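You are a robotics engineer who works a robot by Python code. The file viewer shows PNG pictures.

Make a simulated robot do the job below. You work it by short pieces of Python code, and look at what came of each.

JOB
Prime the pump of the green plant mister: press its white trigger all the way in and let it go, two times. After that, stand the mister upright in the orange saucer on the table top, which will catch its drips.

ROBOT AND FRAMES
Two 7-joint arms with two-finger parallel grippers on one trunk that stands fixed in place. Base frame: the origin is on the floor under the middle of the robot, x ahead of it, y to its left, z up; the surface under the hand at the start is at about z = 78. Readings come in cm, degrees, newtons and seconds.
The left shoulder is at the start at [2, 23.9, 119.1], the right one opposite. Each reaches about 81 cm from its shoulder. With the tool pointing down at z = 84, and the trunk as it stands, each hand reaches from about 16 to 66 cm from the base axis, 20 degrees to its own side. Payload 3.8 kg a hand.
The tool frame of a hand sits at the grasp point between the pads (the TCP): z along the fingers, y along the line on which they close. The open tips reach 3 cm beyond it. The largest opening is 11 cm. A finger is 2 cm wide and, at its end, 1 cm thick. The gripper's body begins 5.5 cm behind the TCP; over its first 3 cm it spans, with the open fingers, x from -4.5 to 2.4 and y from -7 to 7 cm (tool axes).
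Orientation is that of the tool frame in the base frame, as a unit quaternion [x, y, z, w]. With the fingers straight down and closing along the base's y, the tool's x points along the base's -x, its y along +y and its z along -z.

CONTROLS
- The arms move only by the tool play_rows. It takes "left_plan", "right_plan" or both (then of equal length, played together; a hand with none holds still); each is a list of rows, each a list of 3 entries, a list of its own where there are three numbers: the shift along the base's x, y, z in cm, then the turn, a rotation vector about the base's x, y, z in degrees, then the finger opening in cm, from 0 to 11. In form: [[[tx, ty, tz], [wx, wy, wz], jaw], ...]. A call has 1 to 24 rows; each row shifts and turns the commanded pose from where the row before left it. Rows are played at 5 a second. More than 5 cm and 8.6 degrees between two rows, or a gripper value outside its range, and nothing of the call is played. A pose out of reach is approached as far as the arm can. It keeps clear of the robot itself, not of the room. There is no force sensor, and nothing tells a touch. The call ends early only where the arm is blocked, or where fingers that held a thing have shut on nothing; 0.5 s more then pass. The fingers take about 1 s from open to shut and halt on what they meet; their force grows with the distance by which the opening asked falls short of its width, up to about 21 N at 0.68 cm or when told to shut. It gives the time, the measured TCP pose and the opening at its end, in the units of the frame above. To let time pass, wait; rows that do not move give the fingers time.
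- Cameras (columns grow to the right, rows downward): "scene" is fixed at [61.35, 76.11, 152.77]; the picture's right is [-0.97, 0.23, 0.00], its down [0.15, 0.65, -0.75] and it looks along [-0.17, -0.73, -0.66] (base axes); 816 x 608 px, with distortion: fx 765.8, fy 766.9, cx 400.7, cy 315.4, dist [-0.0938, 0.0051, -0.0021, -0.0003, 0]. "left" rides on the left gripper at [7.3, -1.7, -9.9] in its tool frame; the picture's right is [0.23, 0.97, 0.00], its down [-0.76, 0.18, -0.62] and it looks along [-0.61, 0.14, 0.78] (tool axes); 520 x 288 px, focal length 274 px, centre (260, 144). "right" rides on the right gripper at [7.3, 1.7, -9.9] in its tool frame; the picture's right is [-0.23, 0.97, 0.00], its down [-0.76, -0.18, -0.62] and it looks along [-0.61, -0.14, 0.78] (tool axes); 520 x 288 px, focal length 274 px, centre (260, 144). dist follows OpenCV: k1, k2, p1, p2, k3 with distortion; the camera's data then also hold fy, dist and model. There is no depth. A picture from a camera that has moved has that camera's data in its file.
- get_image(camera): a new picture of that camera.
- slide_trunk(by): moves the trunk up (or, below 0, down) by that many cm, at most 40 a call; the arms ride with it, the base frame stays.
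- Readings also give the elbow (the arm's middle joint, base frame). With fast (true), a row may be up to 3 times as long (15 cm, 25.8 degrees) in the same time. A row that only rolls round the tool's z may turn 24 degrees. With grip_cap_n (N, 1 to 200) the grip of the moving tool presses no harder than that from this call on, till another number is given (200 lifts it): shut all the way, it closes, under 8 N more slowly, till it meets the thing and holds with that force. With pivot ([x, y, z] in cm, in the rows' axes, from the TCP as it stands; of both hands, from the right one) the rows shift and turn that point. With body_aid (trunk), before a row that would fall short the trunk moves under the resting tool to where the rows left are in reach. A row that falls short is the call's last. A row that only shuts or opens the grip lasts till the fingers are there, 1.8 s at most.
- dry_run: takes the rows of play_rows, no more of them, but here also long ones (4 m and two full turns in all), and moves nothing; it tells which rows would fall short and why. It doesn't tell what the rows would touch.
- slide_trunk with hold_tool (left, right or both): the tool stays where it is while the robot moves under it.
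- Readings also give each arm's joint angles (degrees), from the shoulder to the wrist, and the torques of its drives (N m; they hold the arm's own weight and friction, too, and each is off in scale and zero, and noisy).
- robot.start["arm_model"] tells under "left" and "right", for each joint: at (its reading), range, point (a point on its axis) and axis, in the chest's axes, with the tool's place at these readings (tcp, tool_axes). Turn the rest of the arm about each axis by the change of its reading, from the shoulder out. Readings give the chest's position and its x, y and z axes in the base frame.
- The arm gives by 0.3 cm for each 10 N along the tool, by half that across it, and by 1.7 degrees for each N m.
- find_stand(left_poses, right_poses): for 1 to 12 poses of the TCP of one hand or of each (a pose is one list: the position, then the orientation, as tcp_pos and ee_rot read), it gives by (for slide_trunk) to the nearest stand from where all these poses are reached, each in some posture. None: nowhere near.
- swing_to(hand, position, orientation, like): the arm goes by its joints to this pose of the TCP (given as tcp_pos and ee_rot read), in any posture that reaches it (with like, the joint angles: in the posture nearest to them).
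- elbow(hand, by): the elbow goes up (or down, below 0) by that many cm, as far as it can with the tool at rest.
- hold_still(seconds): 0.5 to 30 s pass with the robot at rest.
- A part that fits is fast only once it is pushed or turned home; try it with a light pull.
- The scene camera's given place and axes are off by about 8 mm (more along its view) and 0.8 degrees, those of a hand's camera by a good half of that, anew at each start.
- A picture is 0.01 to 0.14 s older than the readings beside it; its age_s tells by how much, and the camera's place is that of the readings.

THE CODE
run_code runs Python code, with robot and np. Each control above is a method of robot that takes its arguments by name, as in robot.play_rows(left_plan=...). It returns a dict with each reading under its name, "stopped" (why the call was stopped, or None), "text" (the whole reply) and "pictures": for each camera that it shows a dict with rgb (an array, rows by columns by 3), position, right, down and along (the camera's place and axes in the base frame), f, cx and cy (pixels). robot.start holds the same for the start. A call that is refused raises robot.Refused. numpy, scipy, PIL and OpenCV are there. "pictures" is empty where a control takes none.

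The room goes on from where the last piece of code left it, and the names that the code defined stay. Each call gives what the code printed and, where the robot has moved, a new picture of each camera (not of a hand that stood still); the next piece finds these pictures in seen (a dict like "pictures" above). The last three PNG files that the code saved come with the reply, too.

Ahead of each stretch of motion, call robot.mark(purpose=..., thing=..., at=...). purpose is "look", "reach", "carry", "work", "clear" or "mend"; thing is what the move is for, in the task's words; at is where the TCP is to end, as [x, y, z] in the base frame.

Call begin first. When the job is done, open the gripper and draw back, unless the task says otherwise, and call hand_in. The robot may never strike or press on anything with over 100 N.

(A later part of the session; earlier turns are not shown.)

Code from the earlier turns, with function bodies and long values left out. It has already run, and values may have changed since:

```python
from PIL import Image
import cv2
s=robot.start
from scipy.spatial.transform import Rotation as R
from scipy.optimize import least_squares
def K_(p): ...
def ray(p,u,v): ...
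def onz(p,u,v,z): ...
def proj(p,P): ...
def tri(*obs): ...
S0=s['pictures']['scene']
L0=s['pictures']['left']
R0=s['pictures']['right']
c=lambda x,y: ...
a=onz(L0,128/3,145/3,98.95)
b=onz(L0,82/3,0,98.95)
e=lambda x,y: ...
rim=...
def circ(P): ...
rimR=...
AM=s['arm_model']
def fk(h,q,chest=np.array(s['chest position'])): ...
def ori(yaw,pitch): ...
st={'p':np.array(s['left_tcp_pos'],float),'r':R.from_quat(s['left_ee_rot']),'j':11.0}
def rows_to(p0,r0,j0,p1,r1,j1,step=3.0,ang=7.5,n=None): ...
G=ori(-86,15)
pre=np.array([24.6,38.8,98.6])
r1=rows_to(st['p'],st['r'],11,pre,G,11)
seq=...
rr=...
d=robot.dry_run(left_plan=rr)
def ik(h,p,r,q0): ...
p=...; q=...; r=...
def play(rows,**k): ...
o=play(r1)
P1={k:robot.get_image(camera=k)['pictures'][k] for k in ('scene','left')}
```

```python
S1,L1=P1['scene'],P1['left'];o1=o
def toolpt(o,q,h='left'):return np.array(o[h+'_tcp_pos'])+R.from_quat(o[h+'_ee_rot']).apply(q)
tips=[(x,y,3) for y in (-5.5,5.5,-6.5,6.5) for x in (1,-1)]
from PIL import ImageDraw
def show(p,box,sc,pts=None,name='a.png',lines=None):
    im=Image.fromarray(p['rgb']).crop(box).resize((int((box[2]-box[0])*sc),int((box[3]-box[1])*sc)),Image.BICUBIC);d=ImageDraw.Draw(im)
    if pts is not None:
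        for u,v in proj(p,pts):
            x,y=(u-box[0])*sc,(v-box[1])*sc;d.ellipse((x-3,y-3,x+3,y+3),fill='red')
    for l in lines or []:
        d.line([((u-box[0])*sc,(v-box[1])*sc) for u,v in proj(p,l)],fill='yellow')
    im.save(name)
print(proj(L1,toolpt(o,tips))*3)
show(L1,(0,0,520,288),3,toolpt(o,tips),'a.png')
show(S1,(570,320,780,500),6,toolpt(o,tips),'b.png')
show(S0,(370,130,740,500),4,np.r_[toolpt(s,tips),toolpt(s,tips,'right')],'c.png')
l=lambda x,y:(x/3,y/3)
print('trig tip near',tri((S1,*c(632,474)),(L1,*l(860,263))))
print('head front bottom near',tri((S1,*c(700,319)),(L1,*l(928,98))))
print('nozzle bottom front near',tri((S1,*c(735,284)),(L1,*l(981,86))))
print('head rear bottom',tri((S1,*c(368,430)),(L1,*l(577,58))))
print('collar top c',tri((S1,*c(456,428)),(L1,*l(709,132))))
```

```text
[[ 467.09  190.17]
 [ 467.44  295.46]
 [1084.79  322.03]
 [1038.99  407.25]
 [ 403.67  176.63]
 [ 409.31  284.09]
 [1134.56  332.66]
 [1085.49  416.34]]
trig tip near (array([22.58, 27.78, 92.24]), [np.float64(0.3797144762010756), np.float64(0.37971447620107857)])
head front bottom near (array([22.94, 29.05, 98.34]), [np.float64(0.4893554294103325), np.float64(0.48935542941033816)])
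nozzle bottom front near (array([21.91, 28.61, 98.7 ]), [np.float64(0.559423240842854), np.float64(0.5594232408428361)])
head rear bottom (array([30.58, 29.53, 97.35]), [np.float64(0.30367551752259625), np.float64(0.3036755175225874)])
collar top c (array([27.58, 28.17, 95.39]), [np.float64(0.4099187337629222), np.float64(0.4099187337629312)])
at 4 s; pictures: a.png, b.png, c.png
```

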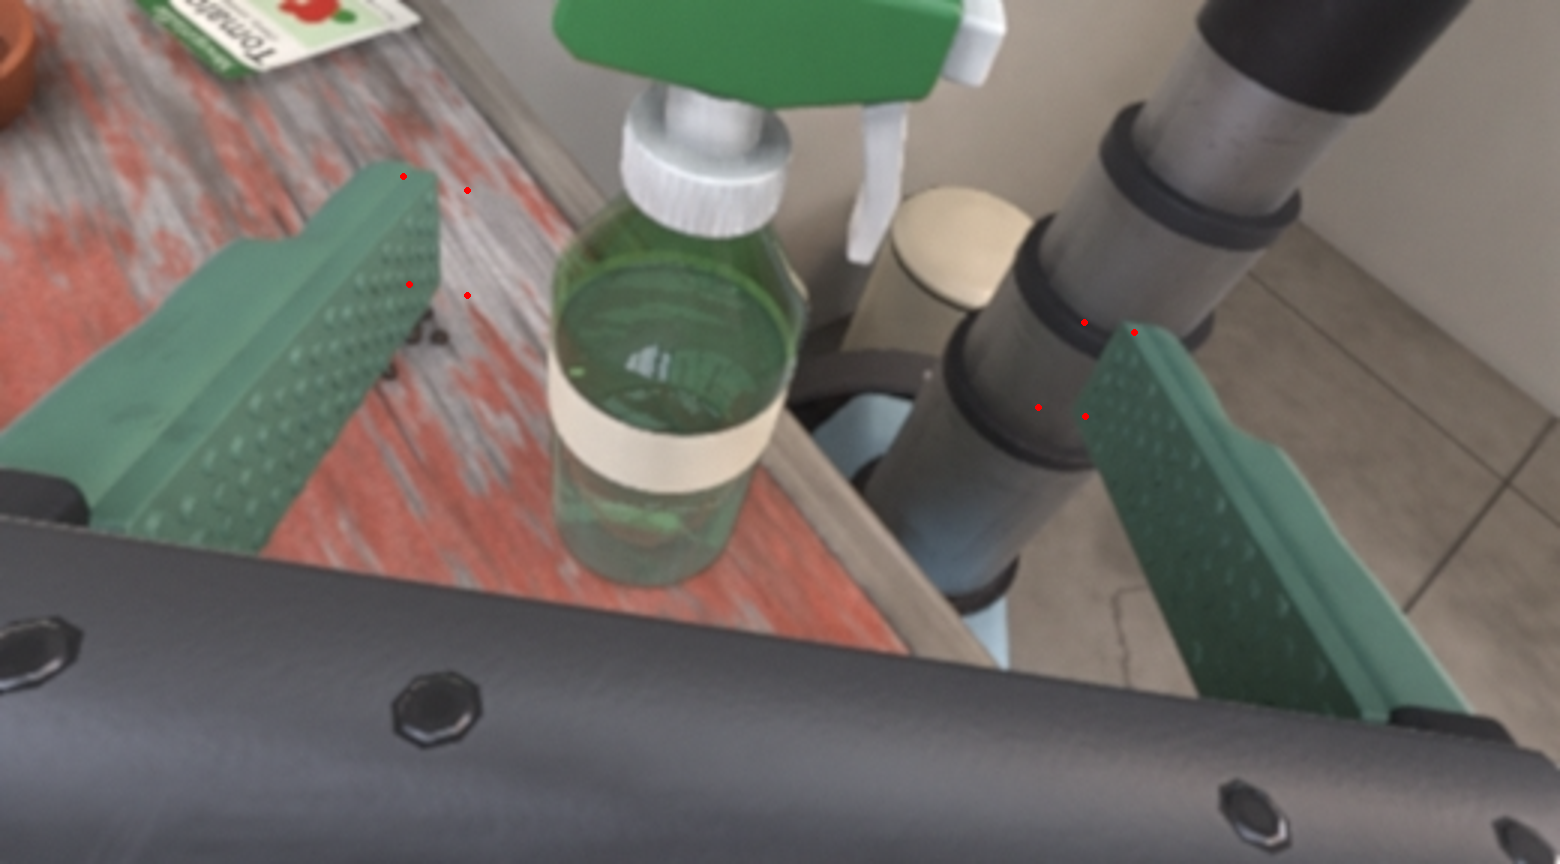

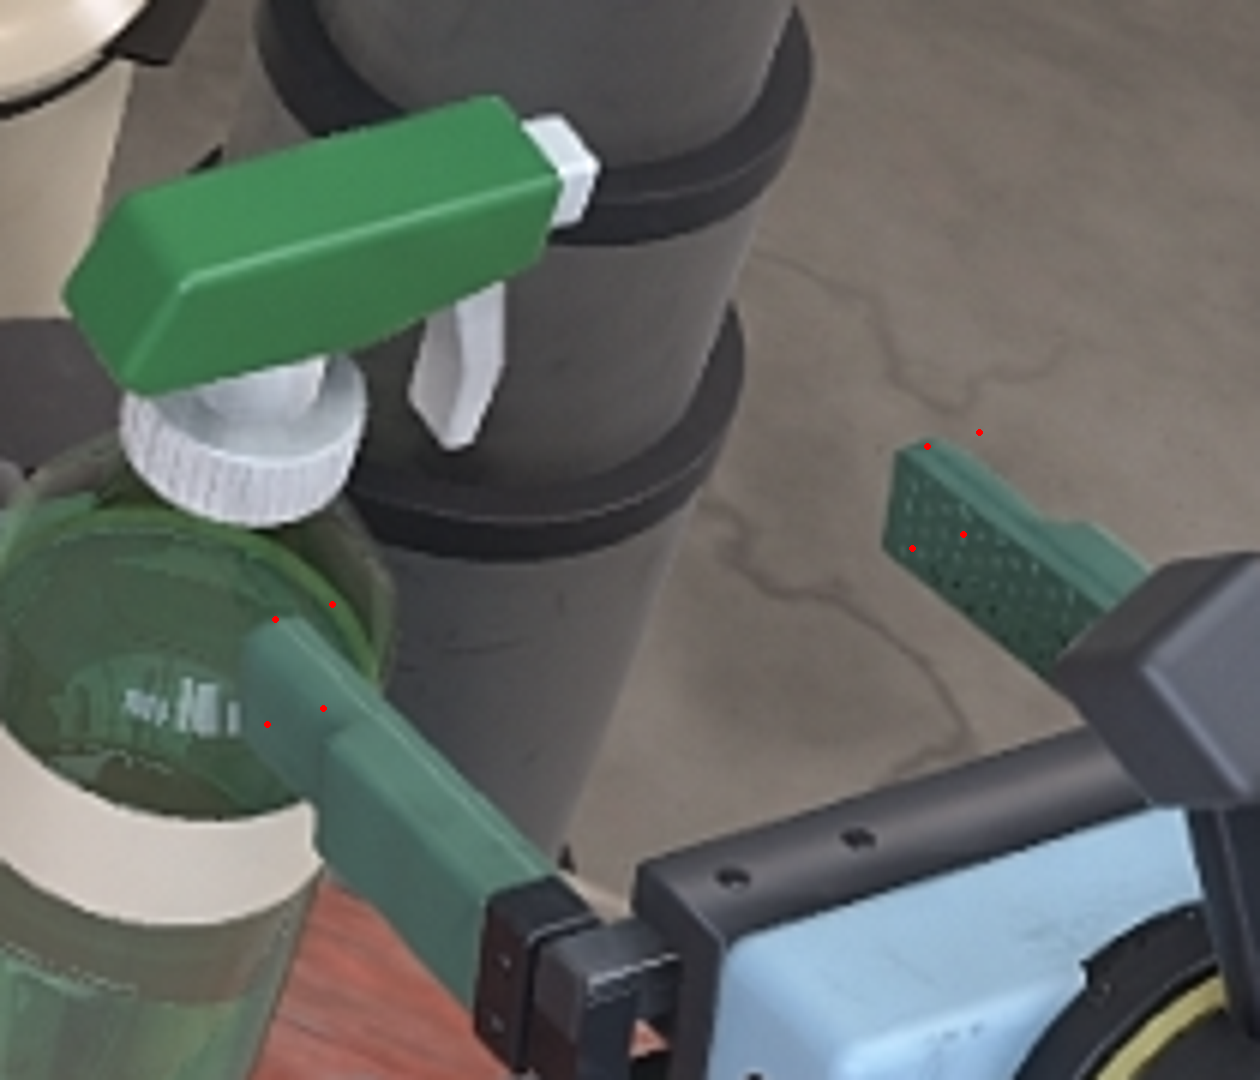

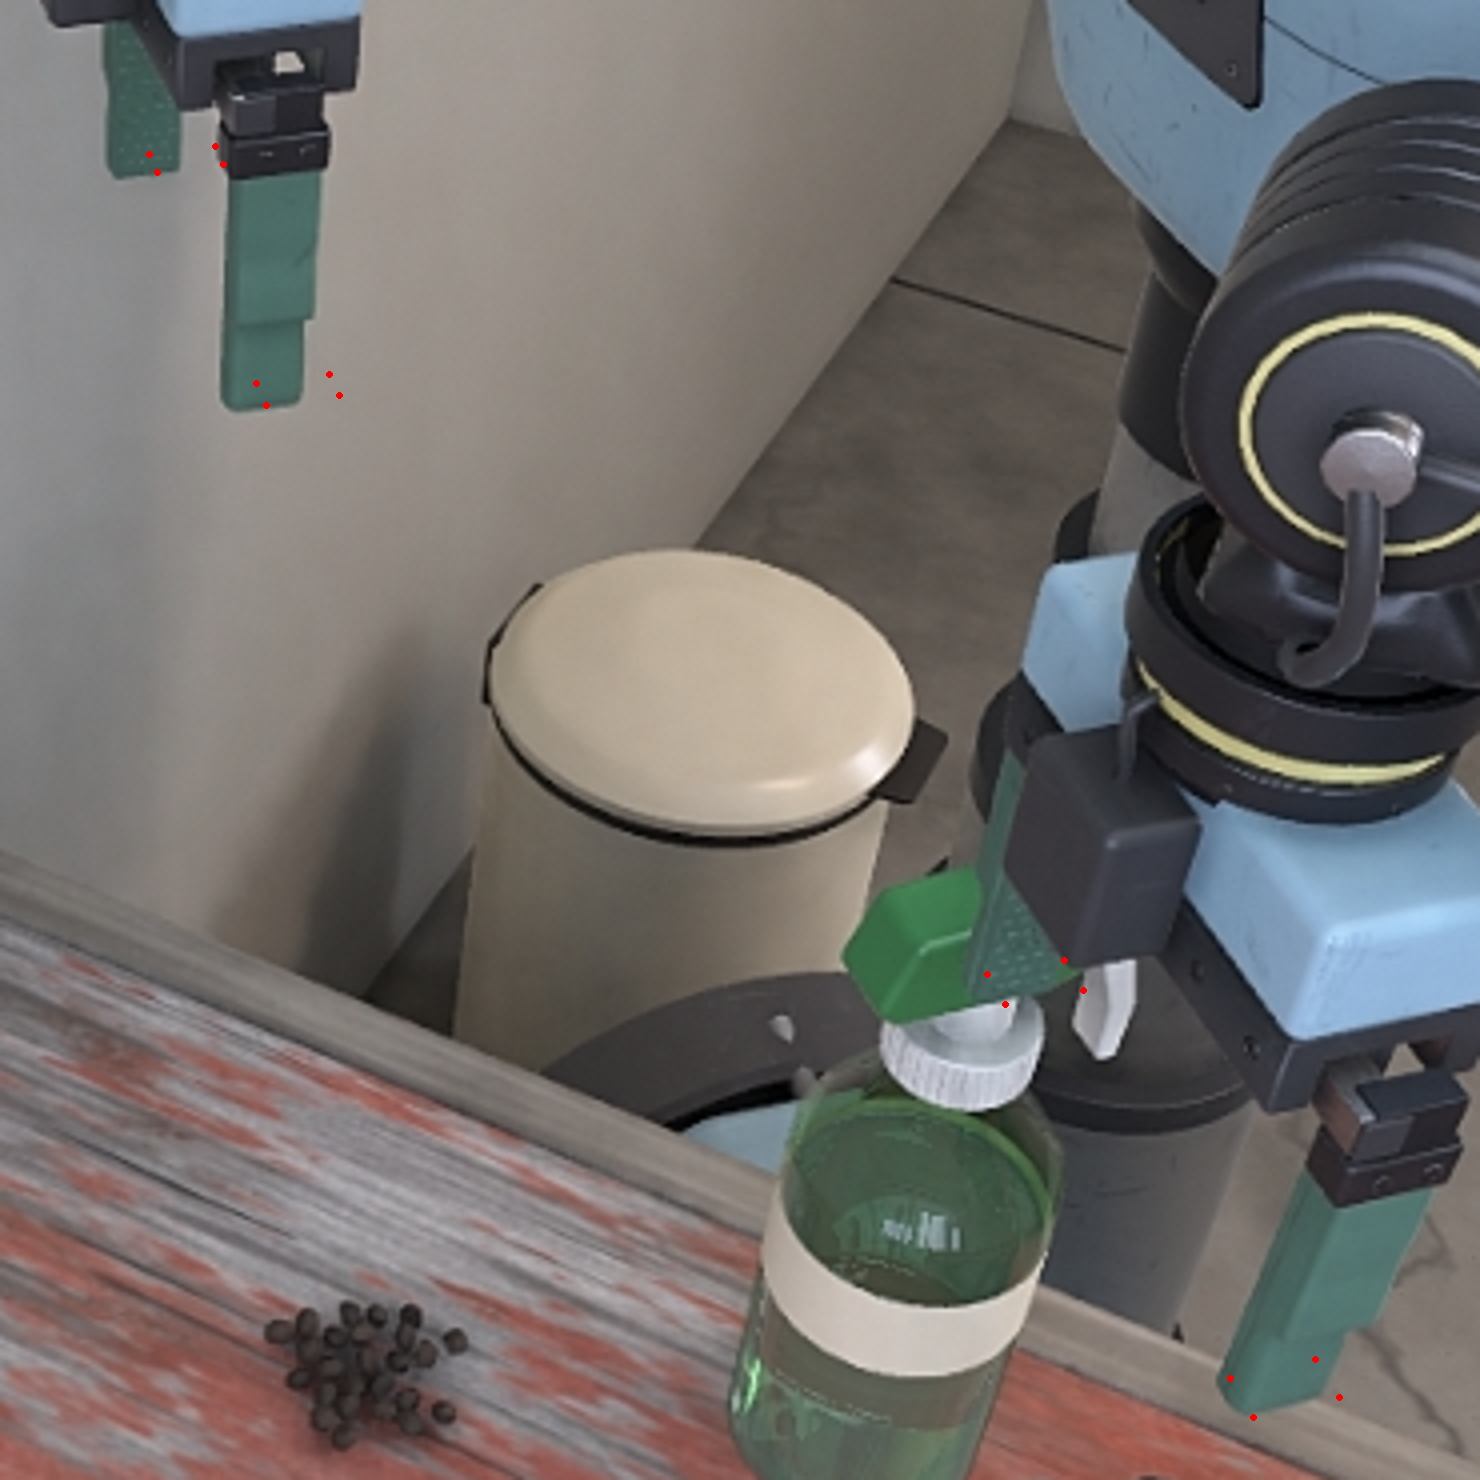

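```python
def adj(p,x):
    # x: shift (camera axes), rotation (camera axes, deg)
    M=np.c_[p['right'],p['down'],p['along']];q=dict(p)
    U,_,Vt=np.linalg.svd(M);M=U@Vt
    q['position']=np.array(p['position'])+M@x[:3];M2=M@R.from_rotvec(x[3:6],degrees=True).as_matrix()
    q['right'],q['down'],q['along']=M2.T;return q
b_=lambda x,y:(570+x/6,320+y/6)
c_=lambda x,y:(370+x/4,130+y/4)
cams={'S':(S0,0),'L0':(L0,1),'L1':(L1,1),'R0':(R0,2)}
known=[('S',toolpt(o1,(1,5.5,3)),b_(897,451)),('S',toolpt(o1,(-1,5.5,3)),b_(882,548)),('S',toolpt(o1,(1,-5.5,3)),b_(297,613)),
('S',toolpt(s,(-1,-5.5,3)),c_(975,1001)),('S',toolpt(s,(-1,6.4,3)),c_(1237,1417)),('S',toolpt(s,(1,6.4,3)),c_(1322,1397)),
('S',toolpt(s,(-1,-5.5,3),'right'),c_(114,180)),('S',toolpt(s,(1,-5.5,3),'right'),c_(180,172)),('S',toolpt(s,(-1,6.4,3),'right'),c_(229,412)),('S',toolpt(s,(1,6.4,3),'right'),c_(302,403)),
('L1',toolpt(o1,(1,-5.5,3)),l(438,172)),('L1',toolpt(o1,(-1,-5.5,3)),l(440,283)),('L1',toolpt(o1,(1,5.5,3)),l(1124,322)),('L1',toolpt(o1,(-1,5.5,3)),l(1075,410)),
('R0',toolpt(s,(1,5.5,3),'right'),l(1126,179)),('R0',toolpt(s,(-1,5.5,3),'right'),l(1125,283)),('R0',toolpt(s,(1,-5.5,3),'right'),l(476,322)),('R0',toolpt(s,(-1,-5.5,3),'right'),l(523,408))]
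feats={'corner':[('S',(290,310)),('R0',(181,109.5))],
'pk1':[('S',(364,350)),('R0',(229,48)),('L1',l(421,20))],
'pk2':[('S',(306,338)),('R0',(218,95.5))],
'pk3':[('S',(336,409)),('R0',(301,68)),('L1',l(233,79))],
'pk4':[('S',(277,397)),('R0',(283,113))],
'seed1':[('S',c_(455,1339)),('L0',l(373,116)),('L1',l(439,337))],
'seed2':[('S',c_(444,1412)),('L0',l(434,158)),('L1',l(388,372))],
'trig':[('S',b_(458,449)),('L1',l(860,263))],
'hfb':[('S',b_(540,264)),('L1',l(928,98))],
'noz':[('S',b_(582,221)),('L1',l(981,86))],
'hrb':[('S',b_(143,397)),('L1',l(577,58))],
'collar':[('S',b_(245,393)),('L1',l(709,132))],
'hrt':[('S',b_(183,283)),('L0',l(265,168))],
}
def BA(known,feats,cams):
    names=list(feats)
    X0=np.array([tri(*[(cams[k][0],*uv) for k,uv in feats[n]])[0] for n in names])
    sig=np.array([.6,.6,1.2,.6,.6,.6]+[.35,.35,.8,.4,.4,.4]*2)
    def f(x):
        C={k:adj(p,x[6*i:6*i+6]) for k,(p,i) in cams.items()};X=x[18:].reshape(-1,3);r=[x[:18]/sig]
        for k,P,uv in known:r.append((proj(C[k],P)[0]-uv)/1.0)
        for n,P in zip(names,X):
            for k,uv in feats[n]:r.append((proj(C[k],P)[0]-uv)/1.0)
        return np.concatenate(r)
    res=least_squares(f,np.r_[np.zeros(18),X0.ravel()],loss='soft_l1')
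    print(res.x[:18].reshape(3,6));print('res',res.fun[18:].round(1))
    for n,P in zip(names,res.x[18:].reshape(-1,3)):print(n,P)
    return res.x[:18].reshape(3,6)
CX=BA(known,feats,cams)
```

```text
[[-0.27  0.01  0.78  0.22  0.87  0.6 ]
 [ 0.01 -0.13  1.42 -0.1  -0.49 -0.32]
 [-0.22  0.01  0.49 -0.43 -0.37  0.17]]
res [-0.8 -1.  -0.8  0.1  0.2 -0.1  1.5  2.  -0.4  0.3 -0.3  0.   0.2 -0.3
  0.4 -0.5 -0.5 -0.4 -0.3 -0.9  0.4 -1.5  0.8  0.9  0.4 -1.3 -1.2  0.6
  0.2 -0.4 -0.4  2.  -0.2 -0.8  0.4 -0.   0.3  0.3 -0.2  0.4 -0.4  0.3
  0.  -0.5  0.2 -0.6  0.6  0.4 -0.3  1.   0.4  0.2 -0.1  0.6  0.   0.
 -0.5 -0.3  0.2 -0.8  0.2  0.3 -0.4  0.4  0.3  0.1  0.1  0.1 -0.3  0.1
 -0.1  0.1  0.1 -0.4 -0.2  0.2 -0.1  0.2  0.1 -0.1 -0.   0.   0.  -0.
 -0.   0.1  0.  -0.   0.2 -0.9 -0.3  0.4  0.4  1.2 -0.4  0.2]
corner [ 56.18 -11.7   77.78]
pk1 [47.51 -0.11 78.35]
pk2 [54.83 -4.38 78.4 ]
pk3 [53.19  9.71 78.36]
pk4 [60.41  5.63 78.3 ]
seed1 [37.69 22.87 78.39]
seed2 [38.87 25.34 78.43]
trig [22.94 29.17 93.43]
hfb [22.99 29.78 98.53]
noz [21.96 29.25 98.79]
hrb [30.11 29.92 97.35]
collar [27.33 28.77 95.68]
hrt [29.83 29.93 99.81]
at 4 s; pictures: none, as the robot has not moved
```

```python
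Sa=adj(S1,CX[0]);L1a=adj(L1,CX[1]);L0a=adj(L0,CX[1]);R0a=adj(R0,CX[2])
def hd(p,a,b,z):
    a=onz(p,*a,z);b=onz(p,*b,z);print(a,b,np.degrees(np.arctan2(*(b-a)[[1,0]])))
hd(Sa,b_(190,279),b_(555,179),99.8);hd(Sa,b_(130,193),b_(490,96),99.8)
hd(L0a,l(265,168),l(224,0),99.8);hd(L0a,l(128,145),l(82,0),99.8)
# label lower edge and base
for nm,a,b,zs in [('label top',[c(*q) for q in [(235,680),(275,735),(330,768),(400,783),(470,778),(530,750)]],[l(*q) for q in [(565,380),(600,412),(650,431),(700,434),(745,422),(775,402)]],(86,87,88,89)),
  ('base',[c(*q) for q in [(165,945),(200,1000),(260,1040),(330,1056),(400,1043),(450,1005)]],[l(*q) for q in [(560,535),(590,570),(645,587),(690,578),(720,552)]],(78,78.5,79)),
  ('collar bottom',[b_(*q) for q in [(130,465),(170,505),(215,522),(260,527),(305,517),(340,492)]],[l(*q) for q in [(628,195),(660,223),(712,237),(750,231),(775,212)]],(93.5,94,94.5))]:
    for z in zs:print(nm,z,circ([onz(Sa,*q,z) for q in a])[:2],circ([onz(L1a,*q,z) for q in b])[:2])
def rectify(p,org,u,rng=(-8,6),zr=(86,102),sc=70,name='a.png'):
    a=np.arange(rng[0],rng[1],1/sc);z=np.arange(zr[1],zr[0],-1/sc);A,Z=np.meshgrid(a,z)
    P=np.stack([org[0]+A*u[0],org[1]+A*u[1],Z],-1).reshape(-1,3);uv=proj(p,P).reshape(*A.shape,2).astype(np.float32)-0.5
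    im=Image.fromarray(cv2.remap(p['rgb'],uv[...,0],uv[...,1],cv2.INTER_CUBIC));d=ImageDraw.Draw(im)
    for k in range(rng[0],rng[1]):d.line([((k-rng[0])*sc,0),((k-rng[0])*sc,im.size[1])],fill=(255,255,0));d.text(((k-rng[0])*sc+2,2),str(k),fill='red')
    for k in range(zr[0],zr[1]):d.line([(0,(zr[1]-k)*sc),(im.size[0],(zr[1]-k)*sc)],fill=(255,255,0));d.text((2,(zr[1]-k)*sc),str(k),fill='red')
    im.save(name)
u=np.array([np.cos(np.radians(183)),np.sin(np.radians(183))])
rectify(L1a,(27.33,28.77),u,(-5,8),name='a.png');rectify(L1a,(27.30,29.45),u,(-5,8),name='b.png');rectify(Sa,(27.30,29.45),u,(-5,8),name='c.png')
```

```text
[29.64 29.71 99.8 ] [22.65 29.1  99.8 ] -174.97390611674638
[29.74 27.62 99.8 ] [22.74 26.98 99.8 ] -174.76170667370727
[29.82 29.94 99.8 ] [27.26 29.75 99.8 ] -175.59624279450358
[29.93 27.8  99.8 ] [27.75 27.69 99.8 ] -177.13275904887684
label top 86 (array([26.05, 26.93]), np.float64(3.8001620664238764)) (array([27.52, 26.27]), np.float64(4.260338974433372))
label top 87 (array([26.59, 27.67]), np.float64(3.742793873238285)) (array([27.44, 27.18]), np.float64(4.0587472078581515))
label top 88 (array([27.12, 28.4 ]), np.float64(3.685425680052911)) (array([27.36, 28.09]), np.float64(3.857155441282193))
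label top 89 (array([27.66, 29.13]), np.float64(3.6280574868674664)) (array([27.28, 29.01]), np.float64(3.6555636747065092))
base 78 (array([27.19, 28.4 ]), np.float64(3.635249839172409)) (array([27.31, 28.48]), np.float64(3.5727301117666164))
base 78.5 (array([27.42, 28.71]), np.float64(3.610767279202789)) (array([27.28, 28.78]), np.float64(3.5114135776793147))
base 79 (array([27.65, 29.03]), np.float64(3.586284719233419)) (array([27.26, 29.07]), np.float64(3.4500970435922405))
collar bottom 93.5 (array([26.81, 28.07]), np.float64(2.028393123395854)) (array([27.37, 27.73]), np.float64(2.0670168842245196))
collar bottom 94 (array([27.1 , 28.48]), np.float64(2.011127740560708)) (array([27.32, 28.39]), np.float64(1.9912103285379243))
collar bottom 94.5 (array([27.4 , 28.88]), np.float64(1.993862357724328)) (array([27.26, 29.04]), np.float64(1.9154037728515898))
at 4 s; pictures: a.png, b.png, c.png
```

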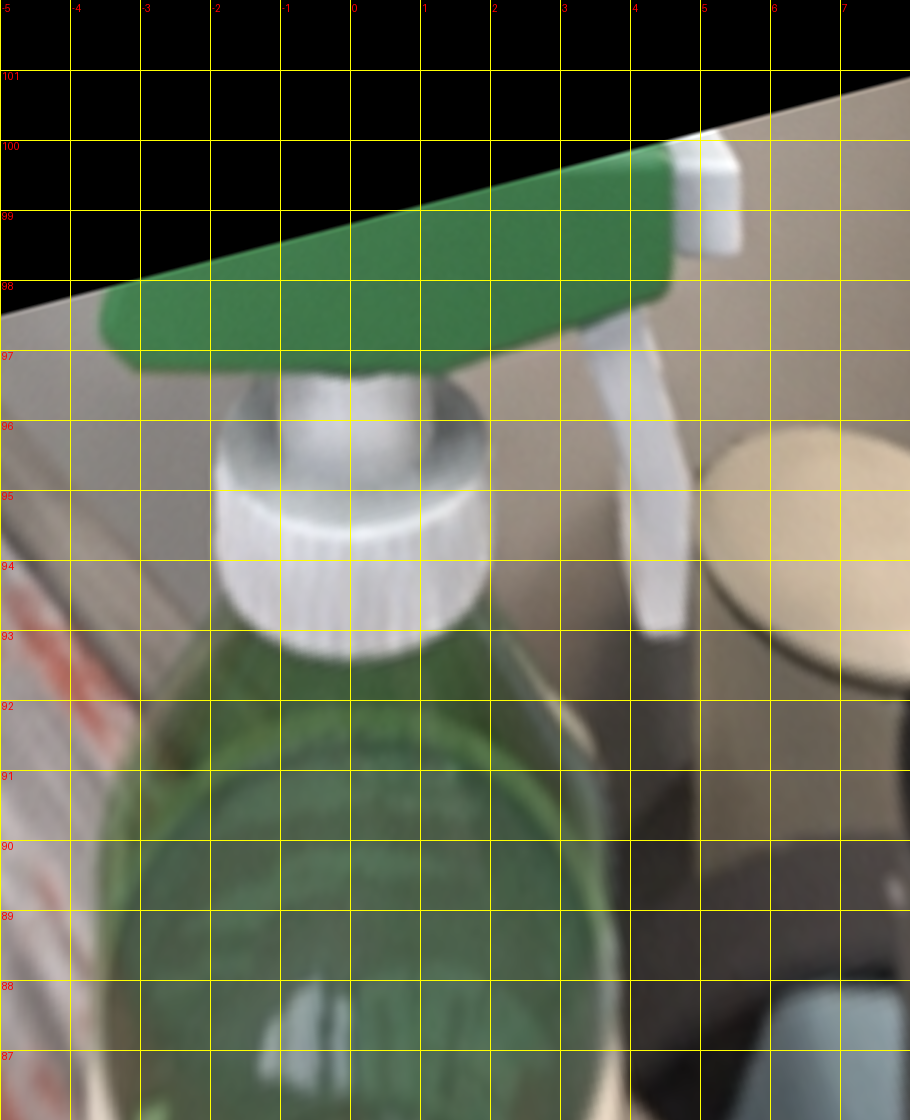

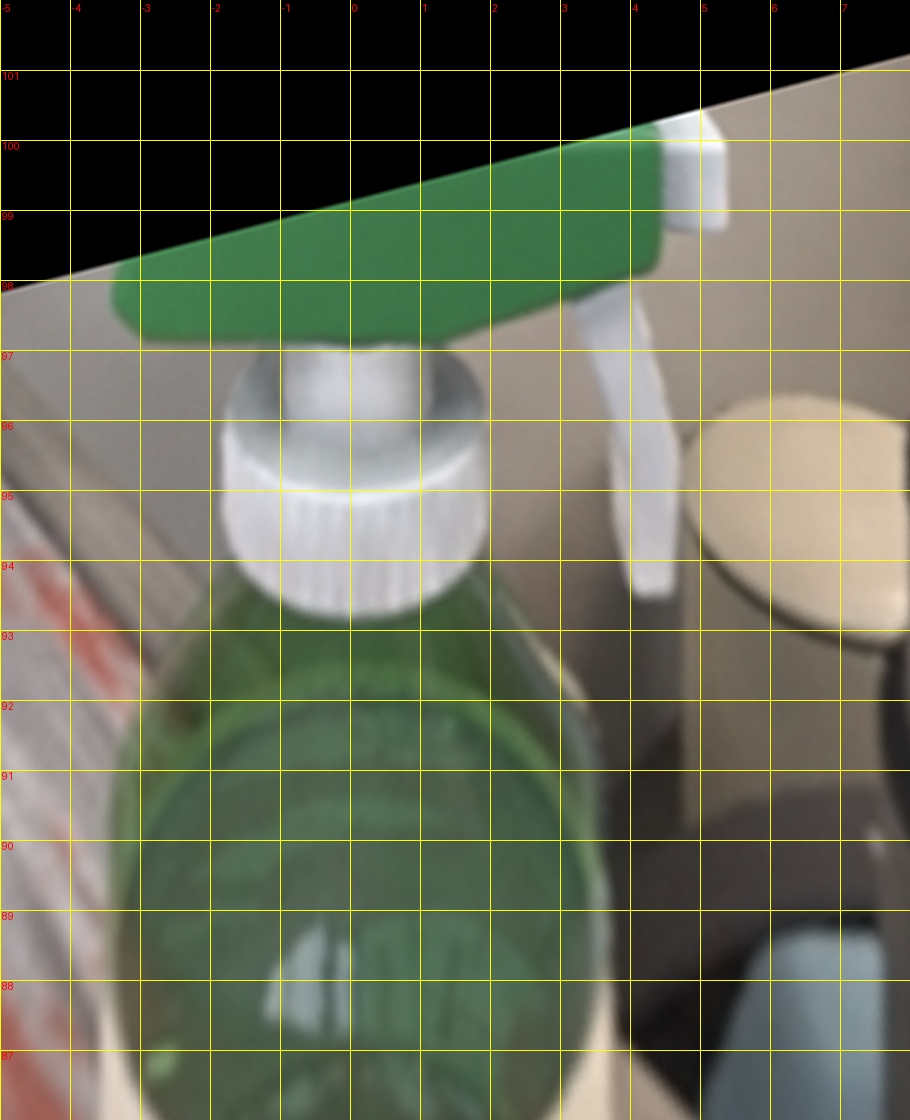

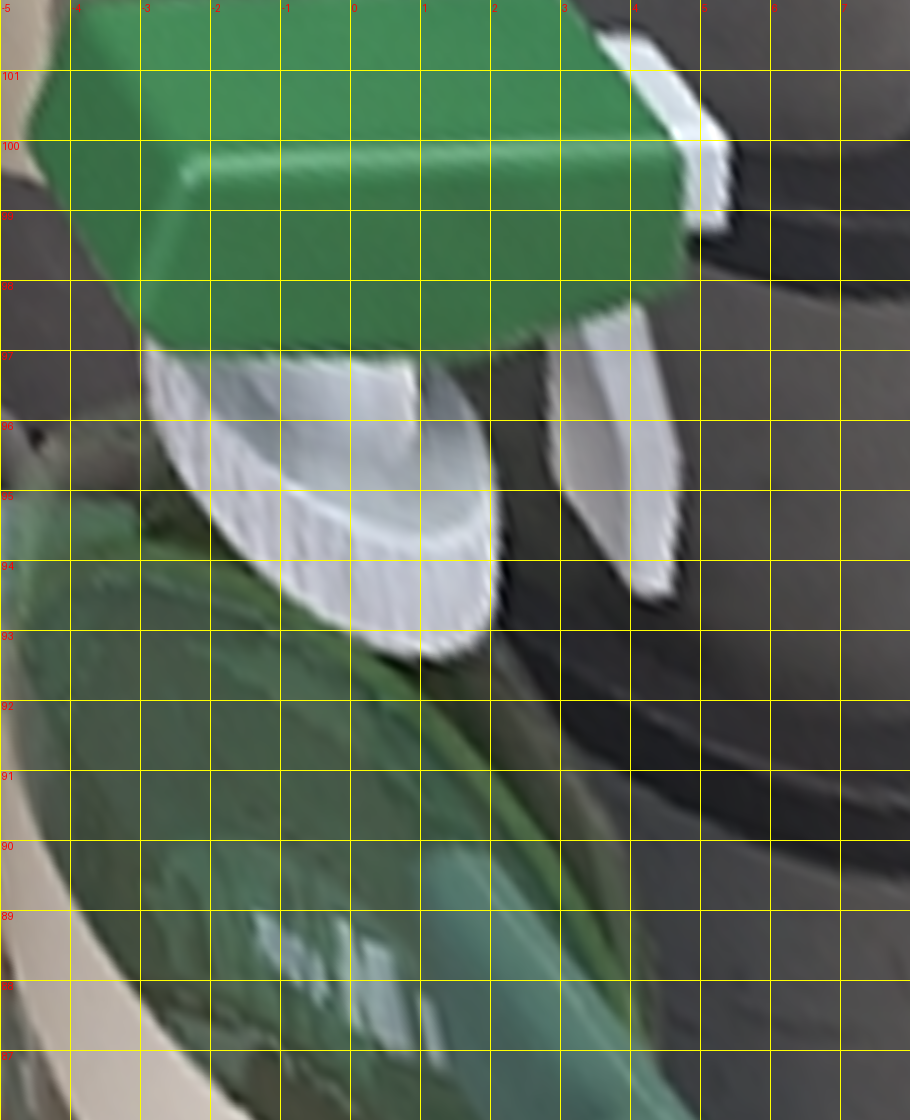

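```python
B=np.array([27.3,28.7,0]);hdg=np.radians(184.5)
U=np.array([np.cos(hdg),np.sin(hdg),0]);F=np.array([np.cos(hdg+np.pi/2),np.sin(hdg+np.pi/2),0]);Z=np.array([0,0,1.])
G=ori(-85.5,15)
def pinch(w):return B+U*(-1.95+w/2)-0.7*F+95.0*Z
print(F,pinch(6.65))
rows=rows_to(st['p'],st['r'],11,pinch(6.65),G,8.0,step=1.8)
print(robot.dry_run(left_plan=rows)['text'])
robot.mark(purpose='reach',thing='white trigger of the green plant mister',at=[float(v) for v in pinch(6.65)])
o=play(rows);o2=o
def snap():
    P={k:robot.get_image(camera=k)['pictures'][k] for k in ('scene','left')}
    return adj(P['scene'],CX[0]),adj(P['left'],CX[1])
S2,L2=snap()
def ring(c,r,z):return np.array([[c[0]+r*np.cos(t),c[1]+r*np.sin(t),z] for t in np.linspace(0,2*np.pi,60)])
ln=[ring(B,1.95,95.7),ring(B,1.95,94.25),ring(B,3.65,88.5)]
show(S2,(530,310,730,520),5,None,'a.png',ln);show(L2,(0,0,520,288),3,[[22.94,29.17,93.43]],'b.png',ln)
```

```text
[ 0.08 -1.    0.  ] [25.87 29.29 95.  ]
every row is in reach
t 5.7 tcp [25.9, 29.28, 95.09] cmd [25.87 29.29 95.  ] rot err [ 0.01 -0.06 -0.06] open 8.01 
 q [100.3, 95.4, -137.5, 116.2, 163.9, -55.8, 60.7] tq [3.84, -2.12, 4.6, 2.55, 0.69, -0.52, -0.05] elbow [1.55, 56.11, 116.68]
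at 6 s; pictures: scene, left, a.png, b.png
```

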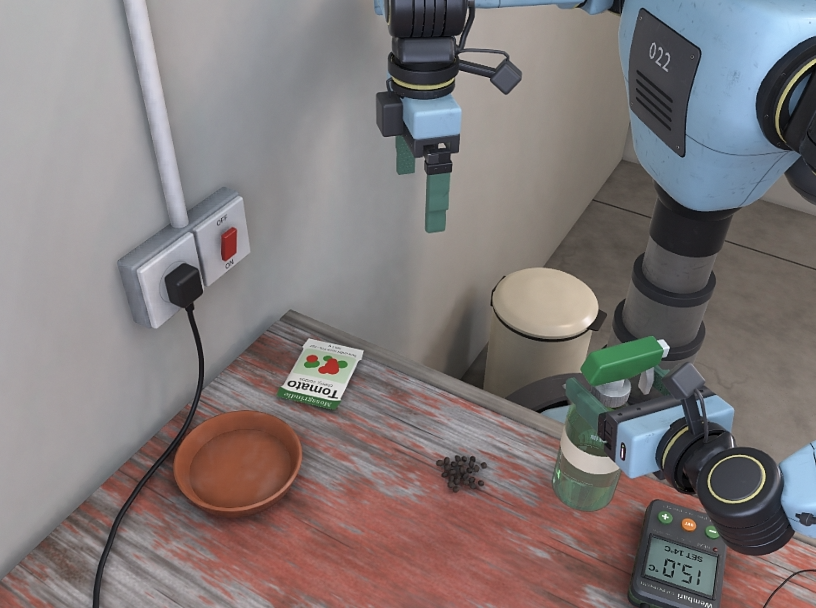

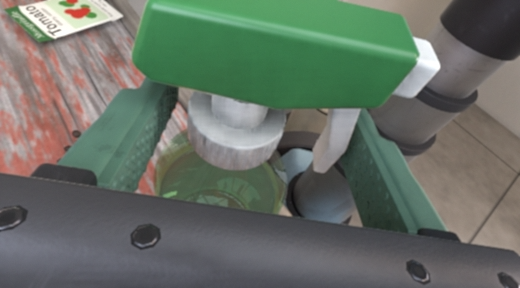

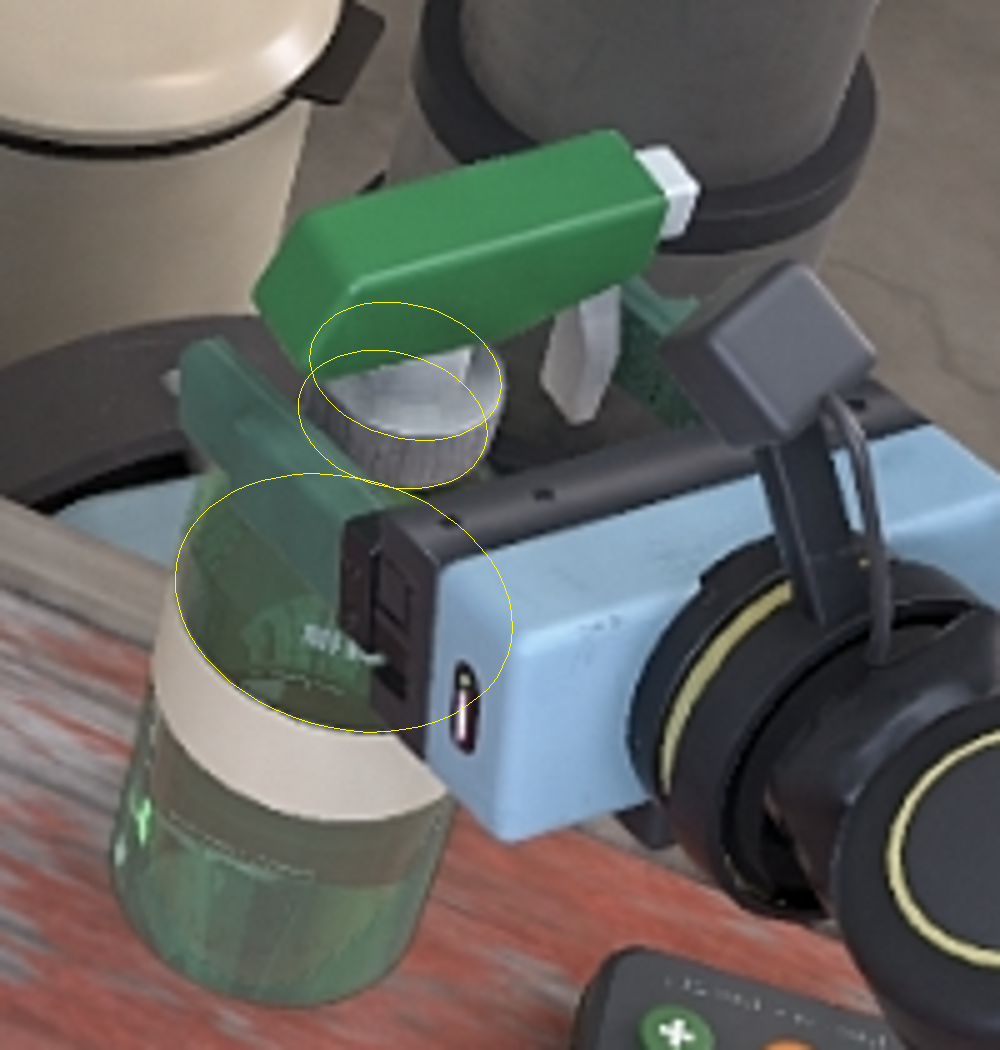

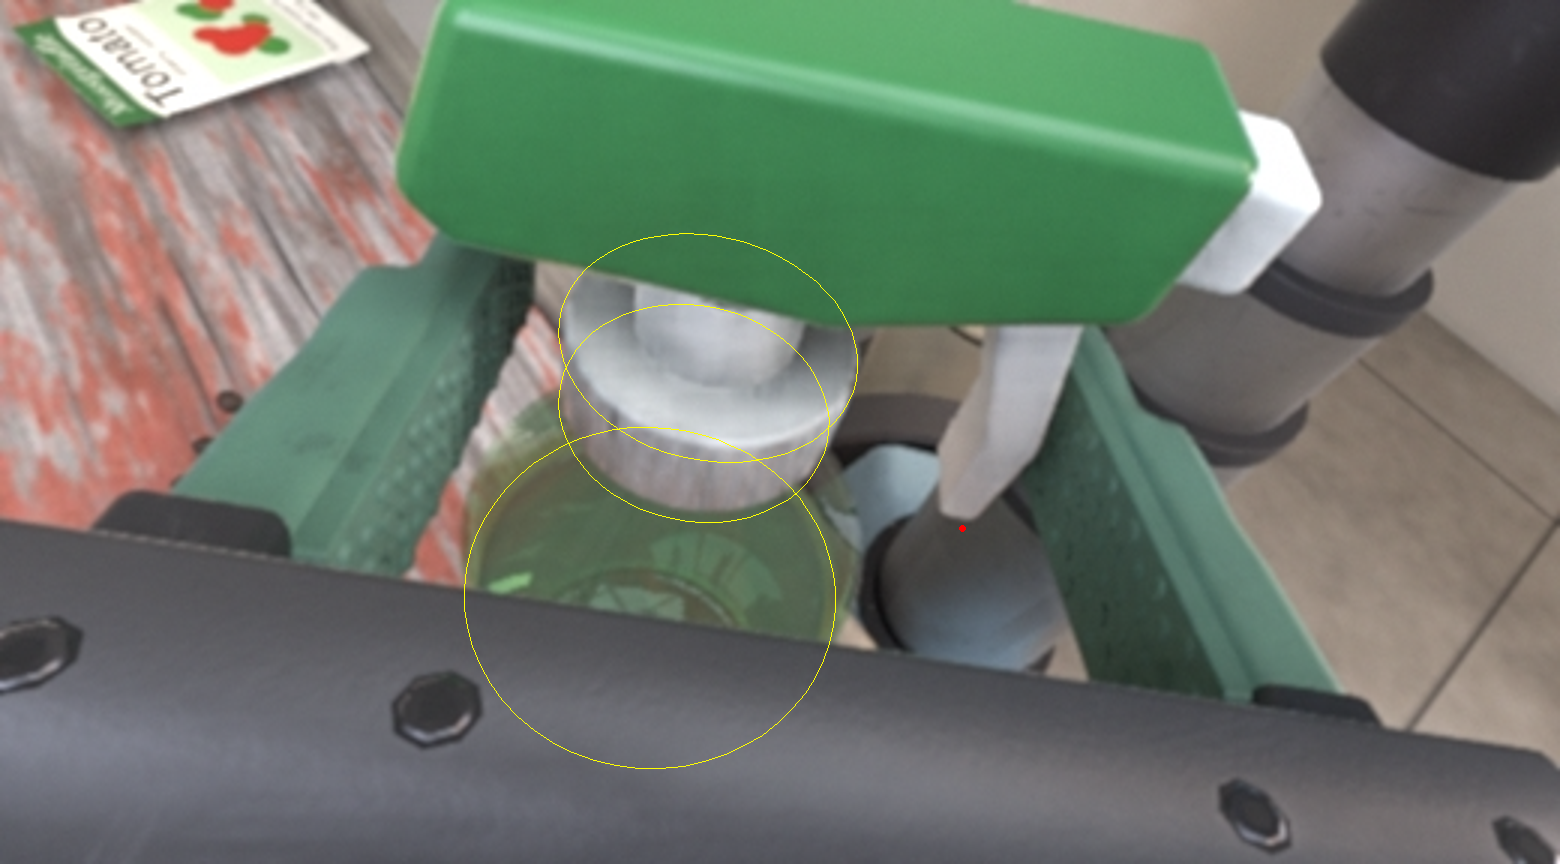

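```python
def seq_rows(items):
    rows=[];p=st['p'].copy()
    for q,j in items:
        rows.append([[float(v) for v in (q-p)],[0.,0.,0.],float(j)]);p=np.array(q)
    return rows
robot.mark(purpose='work',thing='white trigger of the green plant mister',at=[float(v) for v in pinch(5.3)])
o=play(seq_rows([(pinch(6.65),7.3),(pinch(6.65),6.7),(pinch(6.35),6.2),(pinch(6.0),5.75),(pinch(5.7),5.3)]))
S3,L3=snap()
show(S3,(530,310,730,520),5,None,'a.png',ln);show(L3,(0,0,520,288),3,[[22.94,29.17,93.43]],'b.png',ln)
rectify(L3,(27.25,29.4),U,(-5,8),name='c.png')
```

```text
t 7.5 tcp [26.43, 29.19, 95.08] cmd [26.35 29.33 95.  ] rot err [ 0.24  0.07 -0.16] open 5.69 
 q [107.1, 95.0, -143.7, 115.6, 163.5, -55.8, 61.6] tq [4.27, -4.45, 4.85, 2.23, 0.97, -0.46, -0.09] elbow [1.72, 56.09, 116.75]
at 8 s; pictures: scene, left, a.png, b.png, c.png
```

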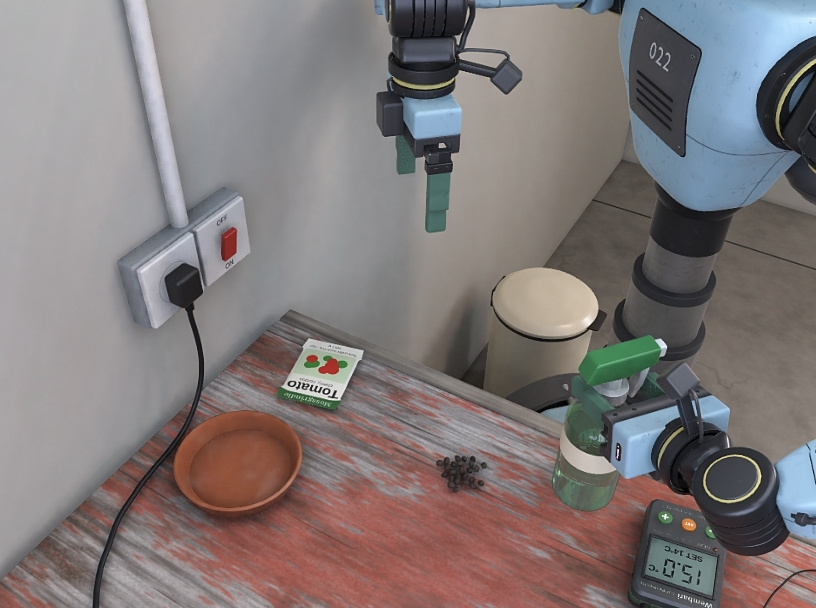

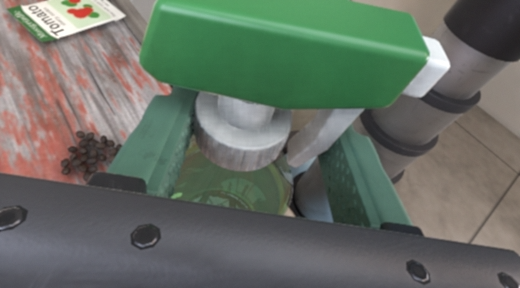

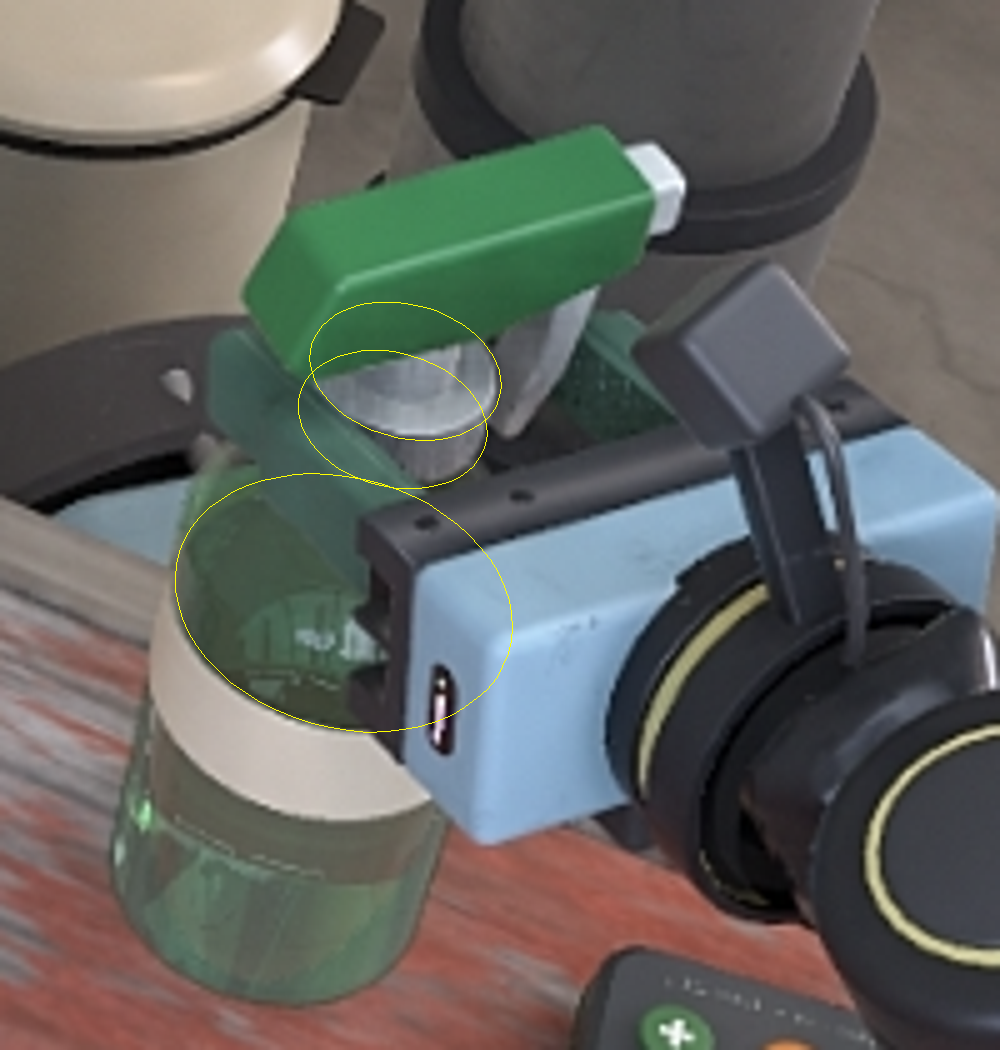

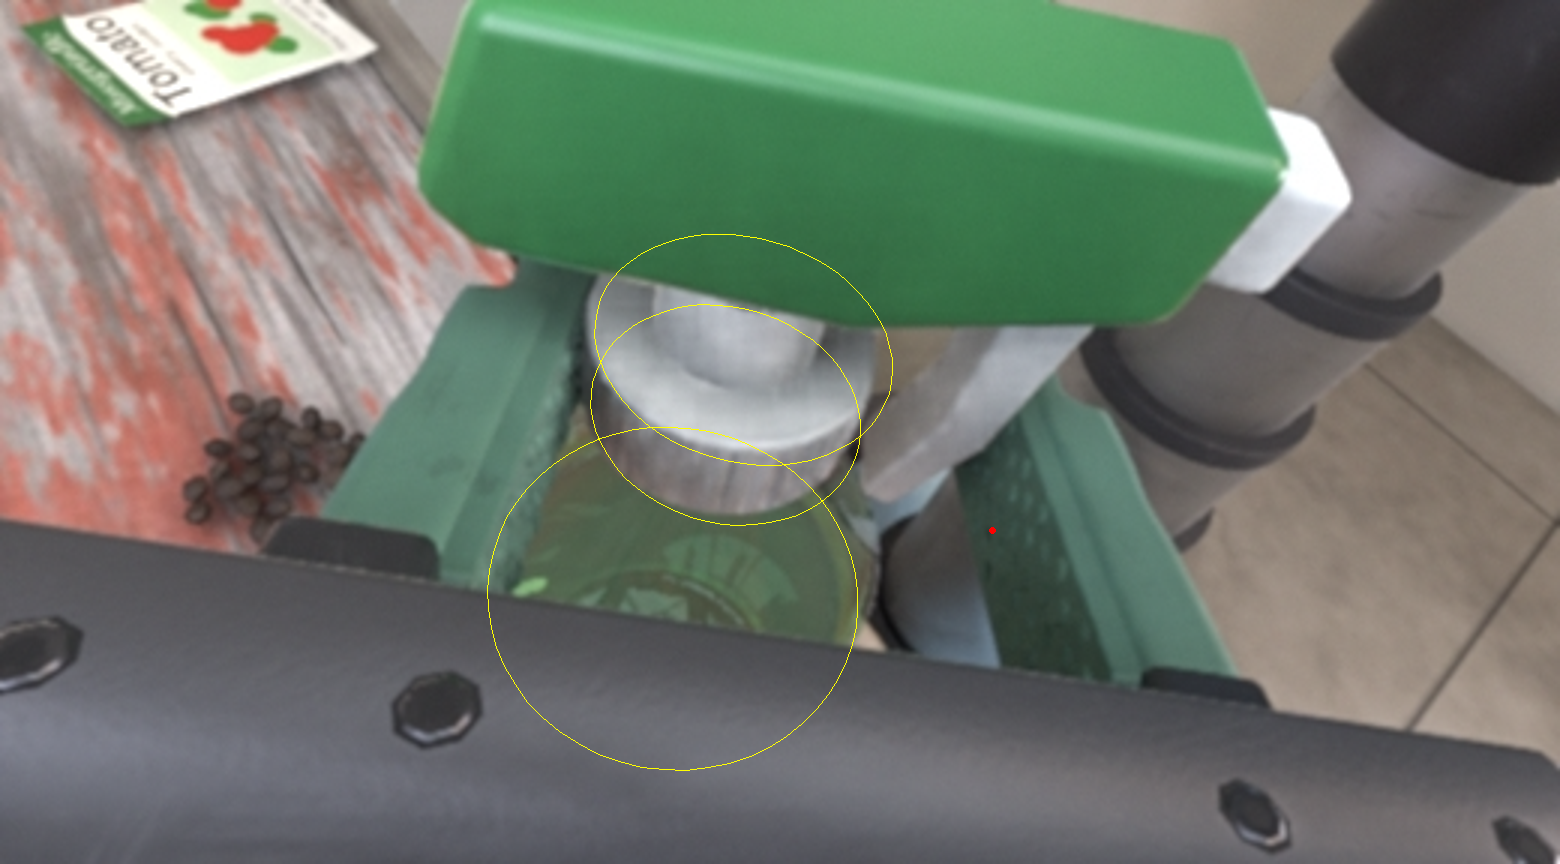

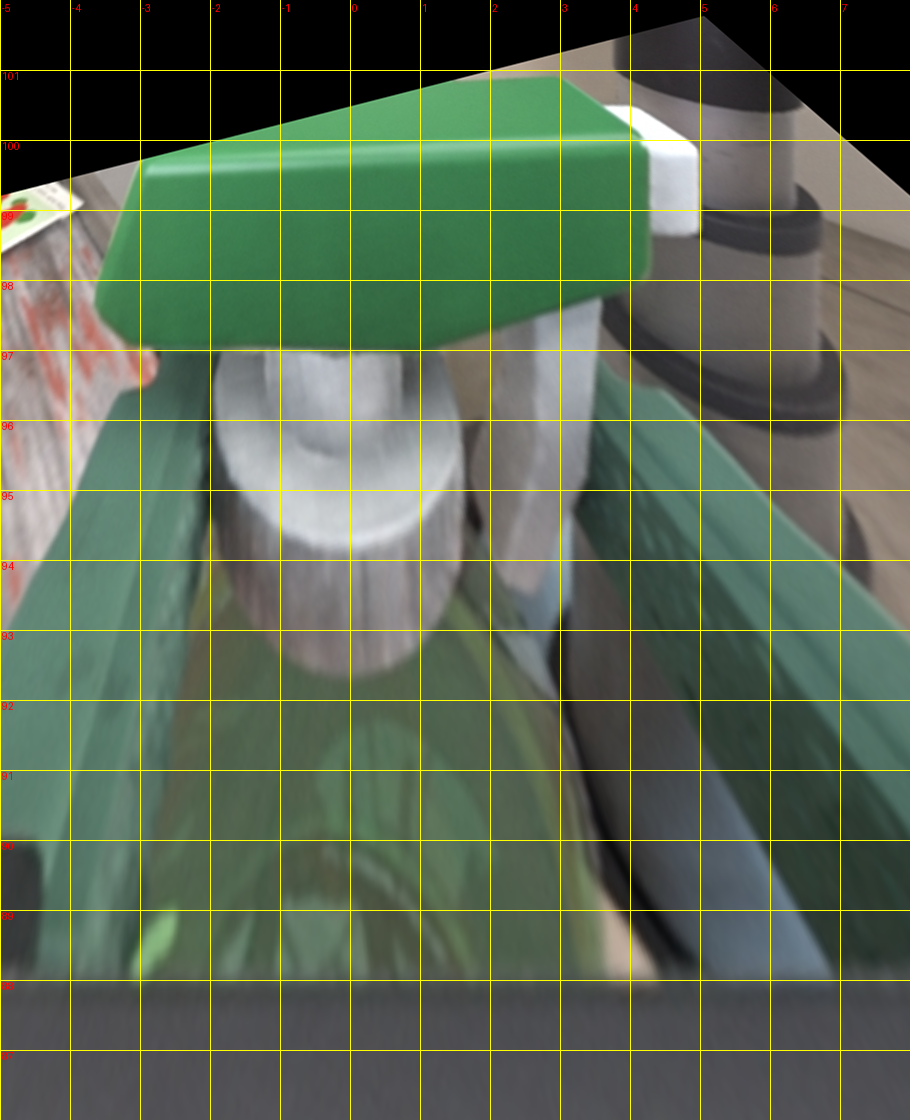

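```python
o=play(seq_rows([(pinch(5.7),4.6)]))
S4,L4=snap()
show(L4,(0,0,520,288),3,[[22.94,29.17,93.43]],'b.png',ln)
rectify(L4,(27.25,29.4),U,(-5,8),name='c.png');rectify(L2,(27.25,29.4),U,(-5,8),name='a.png')
```

```text
t 7.9 tcp [26.42, 29.2, 95.07] cmd [26.35 29.33 95.  ] rot err [ 0.01  0.06 -0.16] open 5.63 
 q [107.0, 95.1, -143.6, 115.6, 163.6, -55.8, 61.5] tq [4.23, -3.51, 4.82, 2.3, 0.93, -0.4, -0.11] elbow [1.43, 56.36, 116.58]
at 8 s; pictures: scene, b.png, c.png, a.png
```

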